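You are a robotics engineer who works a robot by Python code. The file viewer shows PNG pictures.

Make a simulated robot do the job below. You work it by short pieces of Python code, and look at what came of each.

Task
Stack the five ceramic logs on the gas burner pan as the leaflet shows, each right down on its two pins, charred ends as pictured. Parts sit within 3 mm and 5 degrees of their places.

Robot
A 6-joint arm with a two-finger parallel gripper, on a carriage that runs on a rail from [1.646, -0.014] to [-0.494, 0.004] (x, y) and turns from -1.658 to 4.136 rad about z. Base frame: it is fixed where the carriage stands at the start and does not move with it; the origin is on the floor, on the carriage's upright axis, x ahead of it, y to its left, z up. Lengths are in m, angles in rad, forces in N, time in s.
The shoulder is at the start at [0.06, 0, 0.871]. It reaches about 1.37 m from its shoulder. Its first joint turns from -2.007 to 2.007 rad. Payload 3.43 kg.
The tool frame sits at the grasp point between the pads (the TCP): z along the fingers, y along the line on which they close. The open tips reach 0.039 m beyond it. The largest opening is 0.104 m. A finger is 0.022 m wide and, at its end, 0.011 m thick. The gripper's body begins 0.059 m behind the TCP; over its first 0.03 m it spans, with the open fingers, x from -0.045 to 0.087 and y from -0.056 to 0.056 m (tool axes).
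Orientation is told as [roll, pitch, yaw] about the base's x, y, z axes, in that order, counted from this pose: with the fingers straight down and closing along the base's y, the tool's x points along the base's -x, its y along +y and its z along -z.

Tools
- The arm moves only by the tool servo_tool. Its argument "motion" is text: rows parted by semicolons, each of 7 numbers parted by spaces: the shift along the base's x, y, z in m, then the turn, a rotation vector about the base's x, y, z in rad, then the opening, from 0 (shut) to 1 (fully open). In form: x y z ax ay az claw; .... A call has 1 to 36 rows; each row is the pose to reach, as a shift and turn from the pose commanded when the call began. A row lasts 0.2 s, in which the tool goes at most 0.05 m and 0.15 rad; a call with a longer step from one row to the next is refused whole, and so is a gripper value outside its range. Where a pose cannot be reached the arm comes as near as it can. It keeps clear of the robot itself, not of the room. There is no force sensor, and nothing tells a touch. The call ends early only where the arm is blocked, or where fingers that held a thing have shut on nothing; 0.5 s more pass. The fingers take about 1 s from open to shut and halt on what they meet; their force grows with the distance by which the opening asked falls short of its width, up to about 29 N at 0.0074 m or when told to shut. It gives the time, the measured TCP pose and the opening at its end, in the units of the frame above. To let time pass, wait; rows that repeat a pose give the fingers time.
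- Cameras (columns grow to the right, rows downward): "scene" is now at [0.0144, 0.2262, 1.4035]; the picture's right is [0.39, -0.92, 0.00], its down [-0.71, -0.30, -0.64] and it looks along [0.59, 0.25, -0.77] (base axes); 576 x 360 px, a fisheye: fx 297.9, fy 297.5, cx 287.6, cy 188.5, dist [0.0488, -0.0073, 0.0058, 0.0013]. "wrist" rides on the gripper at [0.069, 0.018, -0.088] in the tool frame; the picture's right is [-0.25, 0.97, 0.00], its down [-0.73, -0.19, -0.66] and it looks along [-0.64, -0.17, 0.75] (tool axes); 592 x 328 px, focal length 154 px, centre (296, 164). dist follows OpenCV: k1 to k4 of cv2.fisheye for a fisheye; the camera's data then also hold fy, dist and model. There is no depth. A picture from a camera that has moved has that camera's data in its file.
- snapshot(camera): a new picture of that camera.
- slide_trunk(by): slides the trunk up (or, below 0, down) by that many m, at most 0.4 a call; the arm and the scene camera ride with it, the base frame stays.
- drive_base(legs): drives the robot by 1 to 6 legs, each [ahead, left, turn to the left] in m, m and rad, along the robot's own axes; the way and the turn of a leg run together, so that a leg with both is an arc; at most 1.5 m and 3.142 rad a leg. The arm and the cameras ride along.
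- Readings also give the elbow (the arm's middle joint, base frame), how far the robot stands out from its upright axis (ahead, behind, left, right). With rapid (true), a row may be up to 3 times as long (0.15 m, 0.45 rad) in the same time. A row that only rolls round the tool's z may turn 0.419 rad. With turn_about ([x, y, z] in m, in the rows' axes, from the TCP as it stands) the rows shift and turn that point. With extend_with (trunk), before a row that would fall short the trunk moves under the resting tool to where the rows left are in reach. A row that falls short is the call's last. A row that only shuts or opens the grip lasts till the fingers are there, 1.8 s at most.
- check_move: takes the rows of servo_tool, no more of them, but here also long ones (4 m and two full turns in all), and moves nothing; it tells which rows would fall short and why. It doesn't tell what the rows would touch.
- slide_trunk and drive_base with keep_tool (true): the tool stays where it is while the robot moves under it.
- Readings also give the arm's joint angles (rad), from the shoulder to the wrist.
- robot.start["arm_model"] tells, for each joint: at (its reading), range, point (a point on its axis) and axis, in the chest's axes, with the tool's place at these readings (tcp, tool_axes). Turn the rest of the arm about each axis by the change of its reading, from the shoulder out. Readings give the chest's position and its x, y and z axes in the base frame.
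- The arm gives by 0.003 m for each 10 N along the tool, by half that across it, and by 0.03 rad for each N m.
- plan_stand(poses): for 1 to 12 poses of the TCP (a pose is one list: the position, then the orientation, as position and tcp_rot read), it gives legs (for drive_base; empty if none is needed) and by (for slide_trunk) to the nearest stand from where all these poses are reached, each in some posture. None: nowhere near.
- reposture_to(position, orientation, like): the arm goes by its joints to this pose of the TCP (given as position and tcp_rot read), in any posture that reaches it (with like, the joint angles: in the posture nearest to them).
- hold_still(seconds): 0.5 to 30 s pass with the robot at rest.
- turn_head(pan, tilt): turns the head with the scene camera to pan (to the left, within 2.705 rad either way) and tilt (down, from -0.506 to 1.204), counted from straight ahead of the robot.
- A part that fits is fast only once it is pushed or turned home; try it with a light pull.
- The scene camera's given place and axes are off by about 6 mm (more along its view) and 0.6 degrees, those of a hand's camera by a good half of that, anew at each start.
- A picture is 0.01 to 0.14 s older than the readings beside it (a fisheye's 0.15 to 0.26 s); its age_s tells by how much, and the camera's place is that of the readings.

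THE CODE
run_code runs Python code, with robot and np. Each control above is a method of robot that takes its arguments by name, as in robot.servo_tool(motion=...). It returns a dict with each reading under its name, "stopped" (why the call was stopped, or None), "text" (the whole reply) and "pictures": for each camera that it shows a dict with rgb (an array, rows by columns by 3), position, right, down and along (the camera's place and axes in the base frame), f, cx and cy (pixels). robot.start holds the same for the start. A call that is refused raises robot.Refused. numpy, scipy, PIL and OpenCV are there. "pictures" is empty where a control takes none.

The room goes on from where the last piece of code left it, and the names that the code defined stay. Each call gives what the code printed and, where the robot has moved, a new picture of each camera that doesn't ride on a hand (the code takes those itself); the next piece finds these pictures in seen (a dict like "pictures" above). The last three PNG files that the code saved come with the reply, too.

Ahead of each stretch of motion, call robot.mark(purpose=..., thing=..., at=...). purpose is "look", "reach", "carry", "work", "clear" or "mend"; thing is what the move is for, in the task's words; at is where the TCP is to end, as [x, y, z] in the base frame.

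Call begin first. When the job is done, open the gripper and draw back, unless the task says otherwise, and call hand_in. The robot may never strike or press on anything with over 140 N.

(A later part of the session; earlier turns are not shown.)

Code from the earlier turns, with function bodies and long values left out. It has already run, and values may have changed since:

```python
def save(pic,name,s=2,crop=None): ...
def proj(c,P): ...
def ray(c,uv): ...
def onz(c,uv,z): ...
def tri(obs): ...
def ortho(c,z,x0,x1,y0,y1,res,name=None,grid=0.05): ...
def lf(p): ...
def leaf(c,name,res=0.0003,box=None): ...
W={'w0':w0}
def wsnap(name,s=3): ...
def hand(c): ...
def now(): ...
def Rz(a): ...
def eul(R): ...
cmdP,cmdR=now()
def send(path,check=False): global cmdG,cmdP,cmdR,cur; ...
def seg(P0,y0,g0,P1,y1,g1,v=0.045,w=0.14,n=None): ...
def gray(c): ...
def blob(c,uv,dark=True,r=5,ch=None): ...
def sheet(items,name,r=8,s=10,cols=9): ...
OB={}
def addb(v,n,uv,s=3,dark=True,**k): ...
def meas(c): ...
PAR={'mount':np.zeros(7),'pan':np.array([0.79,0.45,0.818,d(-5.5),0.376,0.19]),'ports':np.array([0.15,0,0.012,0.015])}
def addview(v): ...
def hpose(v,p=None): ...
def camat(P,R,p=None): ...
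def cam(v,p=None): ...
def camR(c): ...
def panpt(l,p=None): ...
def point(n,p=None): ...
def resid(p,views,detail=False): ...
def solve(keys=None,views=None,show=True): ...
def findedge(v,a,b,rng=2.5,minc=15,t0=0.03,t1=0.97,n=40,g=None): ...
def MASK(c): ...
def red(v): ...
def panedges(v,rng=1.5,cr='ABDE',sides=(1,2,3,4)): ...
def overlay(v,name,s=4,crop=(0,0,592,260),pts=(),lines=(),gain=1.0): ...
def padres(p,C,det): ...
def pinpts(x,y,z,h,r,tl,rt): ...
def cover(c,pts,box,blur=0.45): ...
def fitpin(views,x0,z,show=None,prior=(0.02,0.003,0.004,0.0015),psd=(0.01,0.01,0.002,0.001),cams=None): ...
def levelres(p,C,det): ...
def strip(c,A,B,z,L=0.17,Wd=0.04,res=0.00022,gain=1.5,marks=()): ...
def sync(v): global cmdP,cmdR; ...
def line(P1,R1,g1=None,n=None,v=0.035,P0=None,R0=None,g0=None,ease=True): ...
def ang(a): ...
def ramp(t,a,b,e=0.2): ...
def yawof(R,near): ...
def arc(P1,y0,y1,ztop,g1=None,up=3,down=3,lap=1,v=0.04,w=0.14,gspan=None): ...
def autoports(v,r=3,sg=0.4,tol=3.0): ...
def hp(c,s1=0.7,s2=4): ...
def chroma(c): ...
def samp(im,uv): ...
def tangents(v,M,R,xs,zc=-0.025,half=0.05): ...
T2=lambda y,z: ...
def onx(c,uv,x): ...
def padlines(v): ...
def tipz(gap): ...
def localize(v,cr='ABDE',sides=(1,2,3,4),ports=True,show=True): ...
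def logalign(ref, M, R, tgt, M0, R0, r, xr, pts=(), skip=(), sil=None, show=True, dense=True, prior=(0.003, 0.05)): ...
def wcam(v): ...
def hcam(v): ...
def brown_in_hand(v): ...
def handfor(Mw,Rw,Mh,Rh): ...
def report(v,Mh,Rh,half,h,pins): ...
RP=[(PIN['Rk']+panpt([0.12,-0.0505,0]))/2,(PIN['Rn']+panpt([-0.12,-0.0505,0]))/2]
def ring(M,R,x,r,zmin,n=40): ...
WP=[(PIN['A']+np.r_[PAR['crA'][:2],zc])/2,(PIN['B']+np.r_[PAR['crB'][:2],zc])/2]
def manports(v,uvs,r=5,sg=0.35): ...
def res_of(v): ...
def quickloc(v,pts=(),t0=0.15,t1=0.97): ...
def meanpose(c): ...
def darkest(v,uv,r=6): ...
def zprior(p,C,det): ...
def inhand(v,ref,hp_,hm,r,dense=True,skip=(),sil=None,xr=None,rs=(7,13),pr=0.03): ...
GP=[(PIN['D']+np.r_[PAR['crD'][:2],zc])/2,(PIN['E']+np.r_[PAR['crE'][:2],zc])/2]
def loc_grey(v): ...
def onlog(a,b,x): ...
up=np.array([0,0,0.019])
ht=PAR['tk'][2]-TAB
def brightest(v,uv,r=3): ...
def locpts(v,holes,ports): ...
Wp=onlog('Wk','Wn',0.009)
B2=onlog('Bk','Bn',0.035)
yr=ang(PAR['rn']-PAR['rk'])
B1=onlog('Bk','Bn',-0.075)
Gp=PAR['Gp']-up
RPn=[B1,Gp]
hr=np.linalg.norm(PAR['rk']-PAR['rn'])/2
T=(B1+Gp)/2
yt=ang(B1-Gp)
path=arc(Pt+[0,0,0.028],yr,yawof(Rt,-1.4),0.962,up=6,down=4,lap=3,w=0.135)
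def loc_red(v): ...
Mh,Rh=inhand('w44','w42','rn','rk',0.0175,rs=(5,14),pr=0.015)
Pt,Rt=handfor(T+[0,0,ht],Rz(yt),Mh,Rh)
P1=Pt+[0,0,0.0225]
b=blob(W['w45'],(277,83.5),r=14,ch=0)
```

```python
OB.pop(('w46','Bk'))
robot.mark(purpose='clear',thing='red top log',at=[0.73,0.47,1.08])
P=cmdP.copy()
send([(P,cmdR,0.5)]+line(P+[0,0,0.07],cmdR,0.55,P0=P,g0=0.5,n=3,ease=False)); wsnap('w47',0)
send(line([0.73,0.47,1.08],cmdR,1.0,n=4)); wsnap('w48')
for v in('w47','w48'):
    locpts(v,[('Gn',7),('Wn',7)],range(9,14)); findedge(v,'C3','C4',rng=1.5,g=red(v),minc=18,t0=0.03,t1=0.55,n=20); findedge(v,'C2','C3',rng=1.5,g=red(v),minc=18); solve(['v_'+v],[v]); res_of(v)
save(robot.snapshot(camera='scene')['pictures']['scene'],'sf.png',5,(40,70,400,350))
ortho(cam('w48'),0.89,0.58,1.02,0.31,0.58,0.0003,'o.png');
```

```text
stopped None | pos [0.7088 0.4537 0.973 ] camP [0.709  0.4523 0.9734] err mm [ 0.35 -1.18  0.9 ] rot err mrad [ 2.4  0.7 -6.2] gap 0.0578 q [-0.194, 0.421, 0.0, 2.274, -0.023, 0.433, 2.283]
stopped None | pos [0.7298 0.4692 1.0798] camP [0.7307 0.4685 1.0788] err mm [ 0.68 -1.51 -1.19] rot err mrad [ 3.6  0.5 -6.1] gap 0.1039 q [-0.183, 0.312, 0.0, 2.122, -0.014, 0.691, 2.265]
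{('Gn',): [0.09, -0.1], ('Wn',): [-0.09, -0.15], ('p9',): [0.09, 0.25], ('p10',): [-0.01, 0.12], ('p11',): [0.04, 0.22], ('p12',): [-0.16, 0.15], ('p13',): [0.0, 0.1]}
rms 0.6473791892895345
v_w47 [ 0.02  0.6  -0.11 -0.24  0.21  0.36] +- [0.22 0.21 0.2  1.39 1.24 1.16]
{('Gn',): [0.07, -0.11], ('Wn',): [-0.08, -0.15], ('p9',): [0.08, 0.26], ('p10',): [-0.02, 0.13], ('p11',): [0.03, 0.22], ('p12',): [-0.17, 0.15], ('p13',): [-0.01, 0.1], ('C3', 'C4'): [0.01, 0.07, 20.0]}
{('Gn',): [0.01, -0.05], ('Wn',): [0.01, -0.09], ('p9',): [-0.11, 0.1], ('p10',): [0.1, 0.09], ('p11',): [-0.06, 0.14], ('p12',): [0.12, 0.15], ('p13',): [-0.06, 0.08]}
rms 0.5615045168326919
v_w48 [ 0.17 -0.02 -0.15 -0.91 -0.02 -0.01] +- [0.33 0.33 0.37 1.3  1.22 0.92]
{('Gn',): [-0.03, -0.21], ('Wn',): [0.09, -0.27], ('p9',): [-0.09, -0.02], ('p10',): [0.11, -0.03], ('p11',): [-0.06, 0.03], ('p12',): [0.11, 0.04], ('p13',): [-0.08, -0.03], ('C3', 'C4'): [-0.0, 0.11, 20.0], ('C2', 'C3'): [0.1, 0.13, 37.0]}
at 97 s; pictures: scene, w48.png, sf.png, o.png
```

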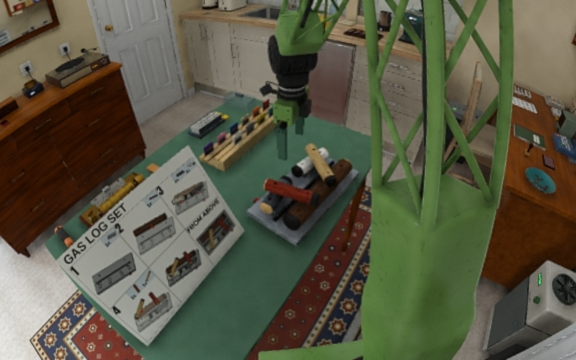

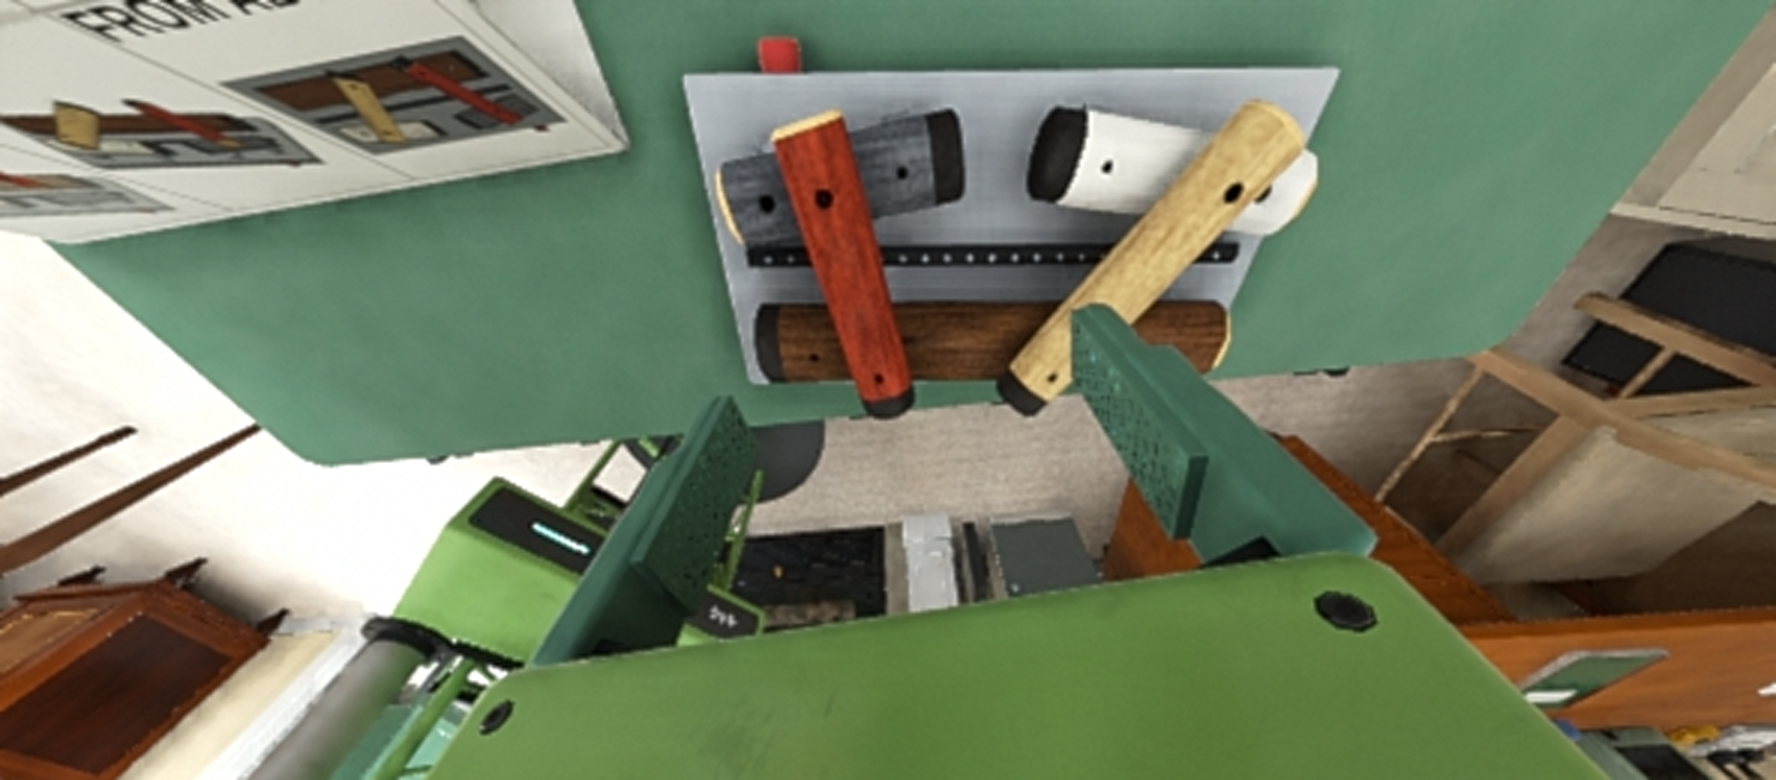

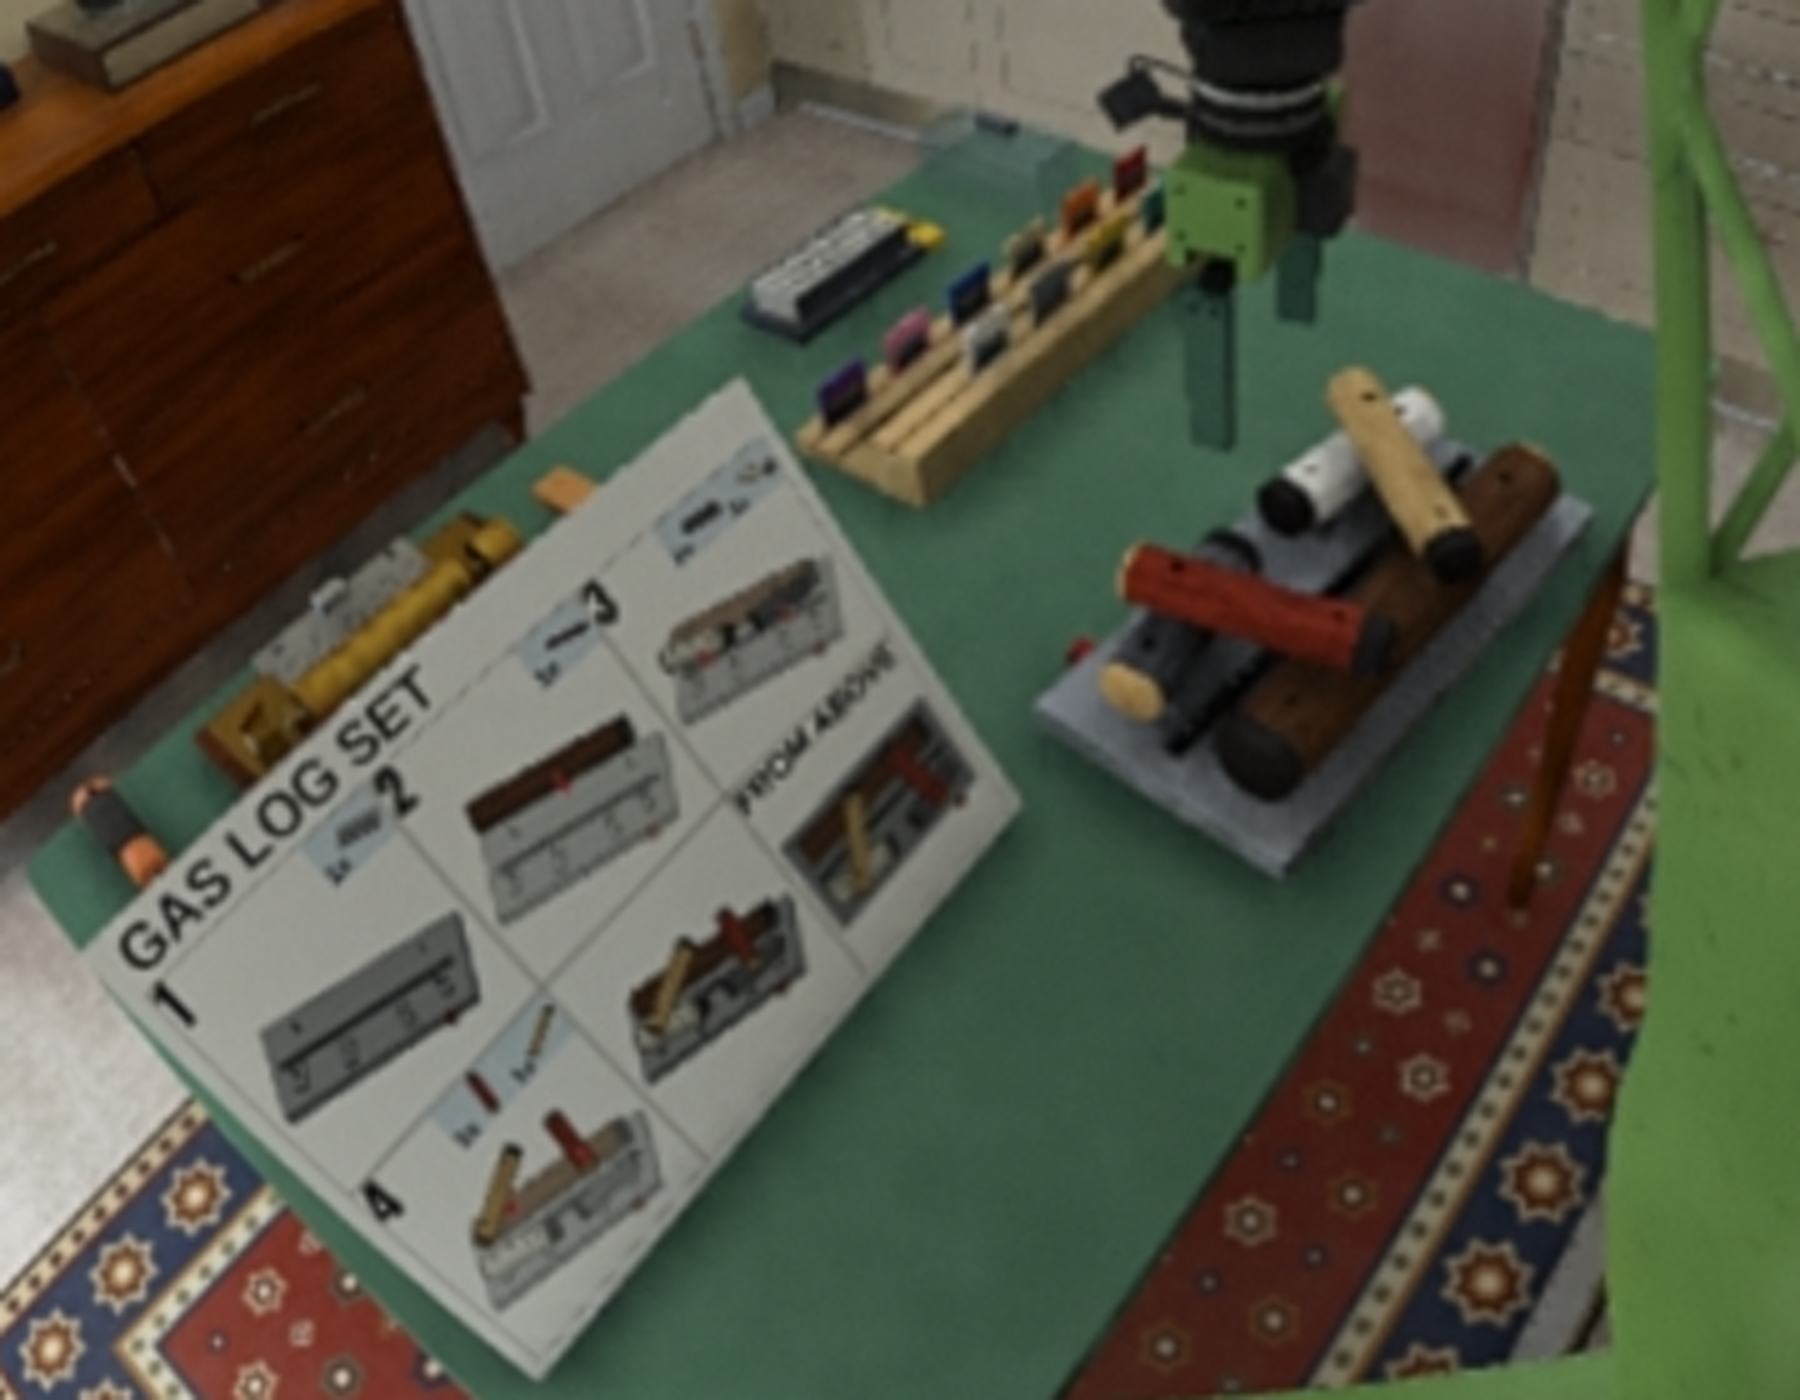

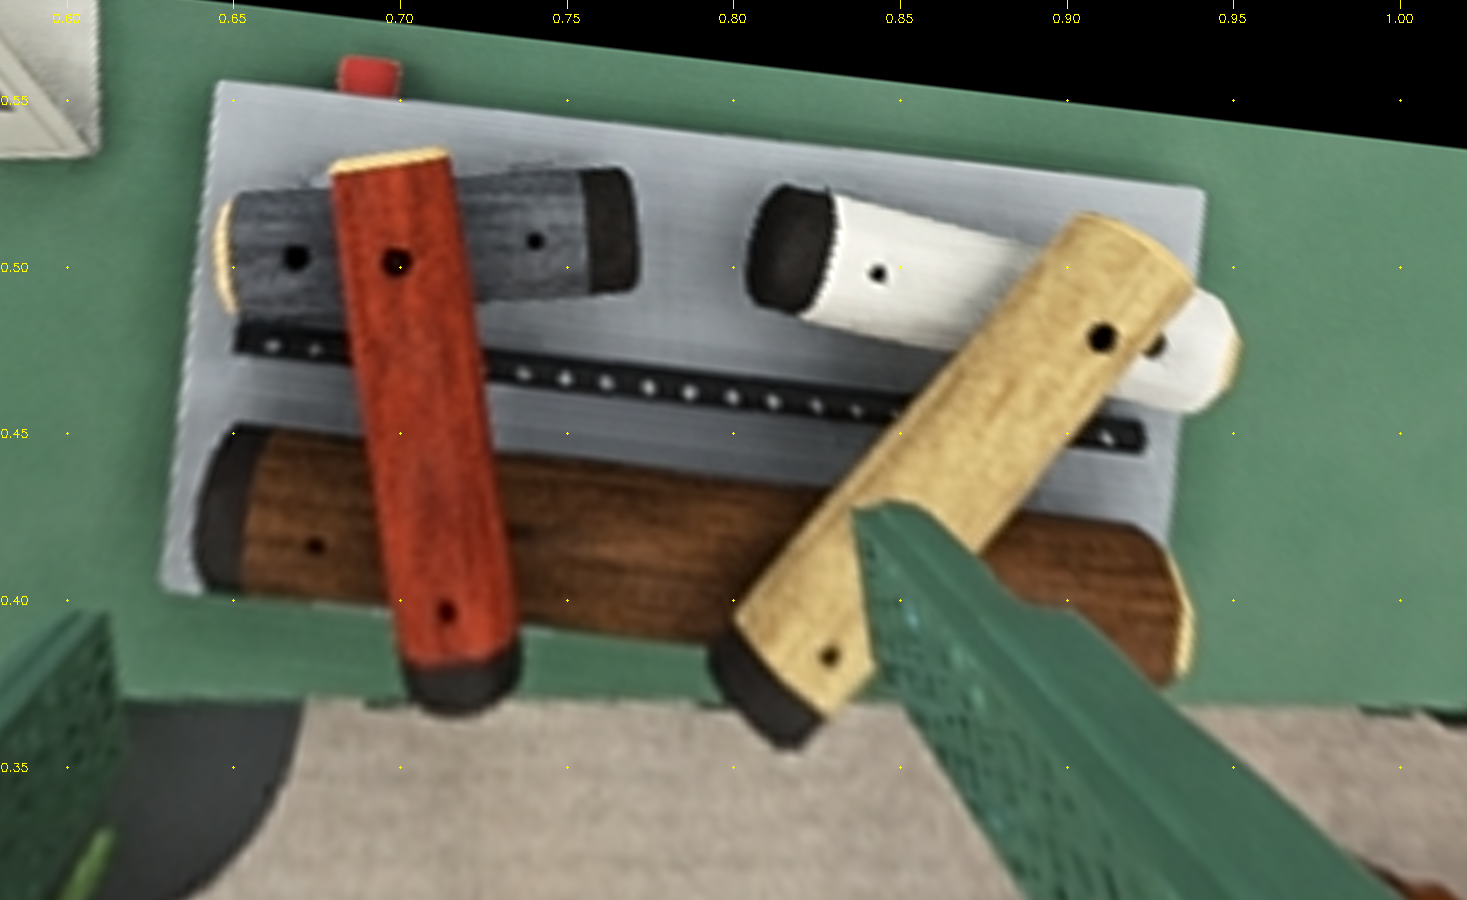

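```python
zt=PAR['Bk'][2]+0.0325
for n,pin,vs in [('red thick',Gp,['w46','w47','w48']),('red thin',B1,['w46','w47','w48']),('tan thick',Wp,['w40','w47','w48']),('tan thin',B2,['w40','w44','w48'])]:
    ob=[(cam(v),blob(W[v],darkest(v,proj(cam(v),np.r_[pin[:2],zt])[0],2),r=12 if 'thick' in n or v=='w40' else 5,ch=0)) for v in vs]
    Q,e=tri(ob); print(n,np.round((Q-pin)*1000,1),e)
for n,pin in [('Bk',RP[0]),('Bn',RP[1]),('Wk',WP[0]),('Wn',WP[1]),('Gn',GP[0]),('Gk',GP[1])]: print(n,np.round((PAR[n]-pin)*1000,1))
for n in('Bn','Gk','Gn','Wn'): print(n,'now',np.round((onz(cam('w48'),blob(W['w48'],proj(cam('w48'),PAR[n])[0]),PAR[n][2])-PAR[n])*1000,1))
# own heights of the logs from their end faces
def endface(v,a,b,top,low):
    c=cam(v); Rr=Rz(ang(PAR[a]-PAR[b])); cl=dict(c); cl['position']=(c['position']-PAR[a])@Rr; cl['R']=c['R']@Rr
    x=np.mean([onz(cl,np.array(u)/3,0)[0] for u in top]); print(v,a,round(x,4),[np.round(onx(cl,np.array(u)/3,x)*1000,1) for u in low])
endface('w20','rk','rn',[(610,473),(655,470)],[(650,402),(665,401)])
endface('w41','Wk','Wn',[(1700,115),(1770,30)],[(1512,72),(1545,20)])
```

```text
red thick [-0.4  0.1 31.8] [array([0.4, 0. ]), array([-0. ,  0.1]), array([-0.1, -0.1])]
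red thin [-1.   0.2 32.6] [array([ 0.2, -0.1]), array([-0.1,  0.1]), array([-0., -0.])]
tan thick [-1.1 -0.4 32.4] [array([-0., -0.]), array([-0. ,  0.1]), array([-0. , -0.1])]
tan thin [-1.  -0.  32.3] [array([ 0. , -0.3]), array([-0.,  0.]), array([ 0.1, -0.1])]
Bk [-1.3 -0.9 49.6]
Bn [-0.6  0.3 49.7]
Wk [-1.  -0.5 38.5]
Wn [-0.8 -0.5 38.5]
Gn [-0.7 -0.2 38.5]
Gk [-0.6 -0.  38.6]
Bn now [-0.2 -0.5  0. ]
Gk now [-0.  -0.2  0. ]
Gn now [ 0.  -0.3  0. ]
Wn now [-0.1 -0.3  0. ]
Traceback (most recent call last):
  File "code61", line 12, in <module>
    endface('w20','rk','rn',[(610,473),(655,470)],[(650,402),(665,401)])
    ~~~~~~~^^^^^^^^^^^^^^^^^^^^^^^^^^^^^^^^^^^^^^^^^^^^^^^^^^^^^^^^^^^^^
  File "code61", line 10, in endface
    c=cam(v); Rr=Rz(ang(PAR[a]-PAR[b])); cl=dict(c); cl['position']=(c['position']-PAR[a])@Rr; cl['R']=c['R']@Rr
  File "code15", line 24, in cam
    c=camat(*hpose(v,p),p); c['rgb']=W[v]['rgb']; return c
             ~~~~~^^^^^
  File "code15", line 19, in hpose
    p=p or PAR; P,R=W[v]['m']; e=p['v_'+v]; return P+e[:3],Rot.from_rotvec(e[3:]).as_matrix()@R
                    ~~~~^^^^^
KeyError: 'm'
at 97 s; pictures: none, as the robot has not moved
```

```python
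addview('w20'); PAR['v_w20']=PAR['v_w19'].copy()
endface('w20','rk','rn',[(610,473),(655,470)],[(650,402),(665,401)])
endface('w41','Wk','Wn',[(1700,115),(1770,30)],[(1512,72),(1545,20)])
```

```text
w20 rk 0.0282 [array([ 28.2,   7.5, -36.9]), array([ 28.2,   2.6, -37.1])]
w41 Wk 0.0239 [array([ 23.9,   3.5, -41.2]), array([ 23.9,  -5.6, -41.4])]
at 97 s; pictures: none, as the robot has not moved
```

Request:
hand_in()

```text
Handed in.
```

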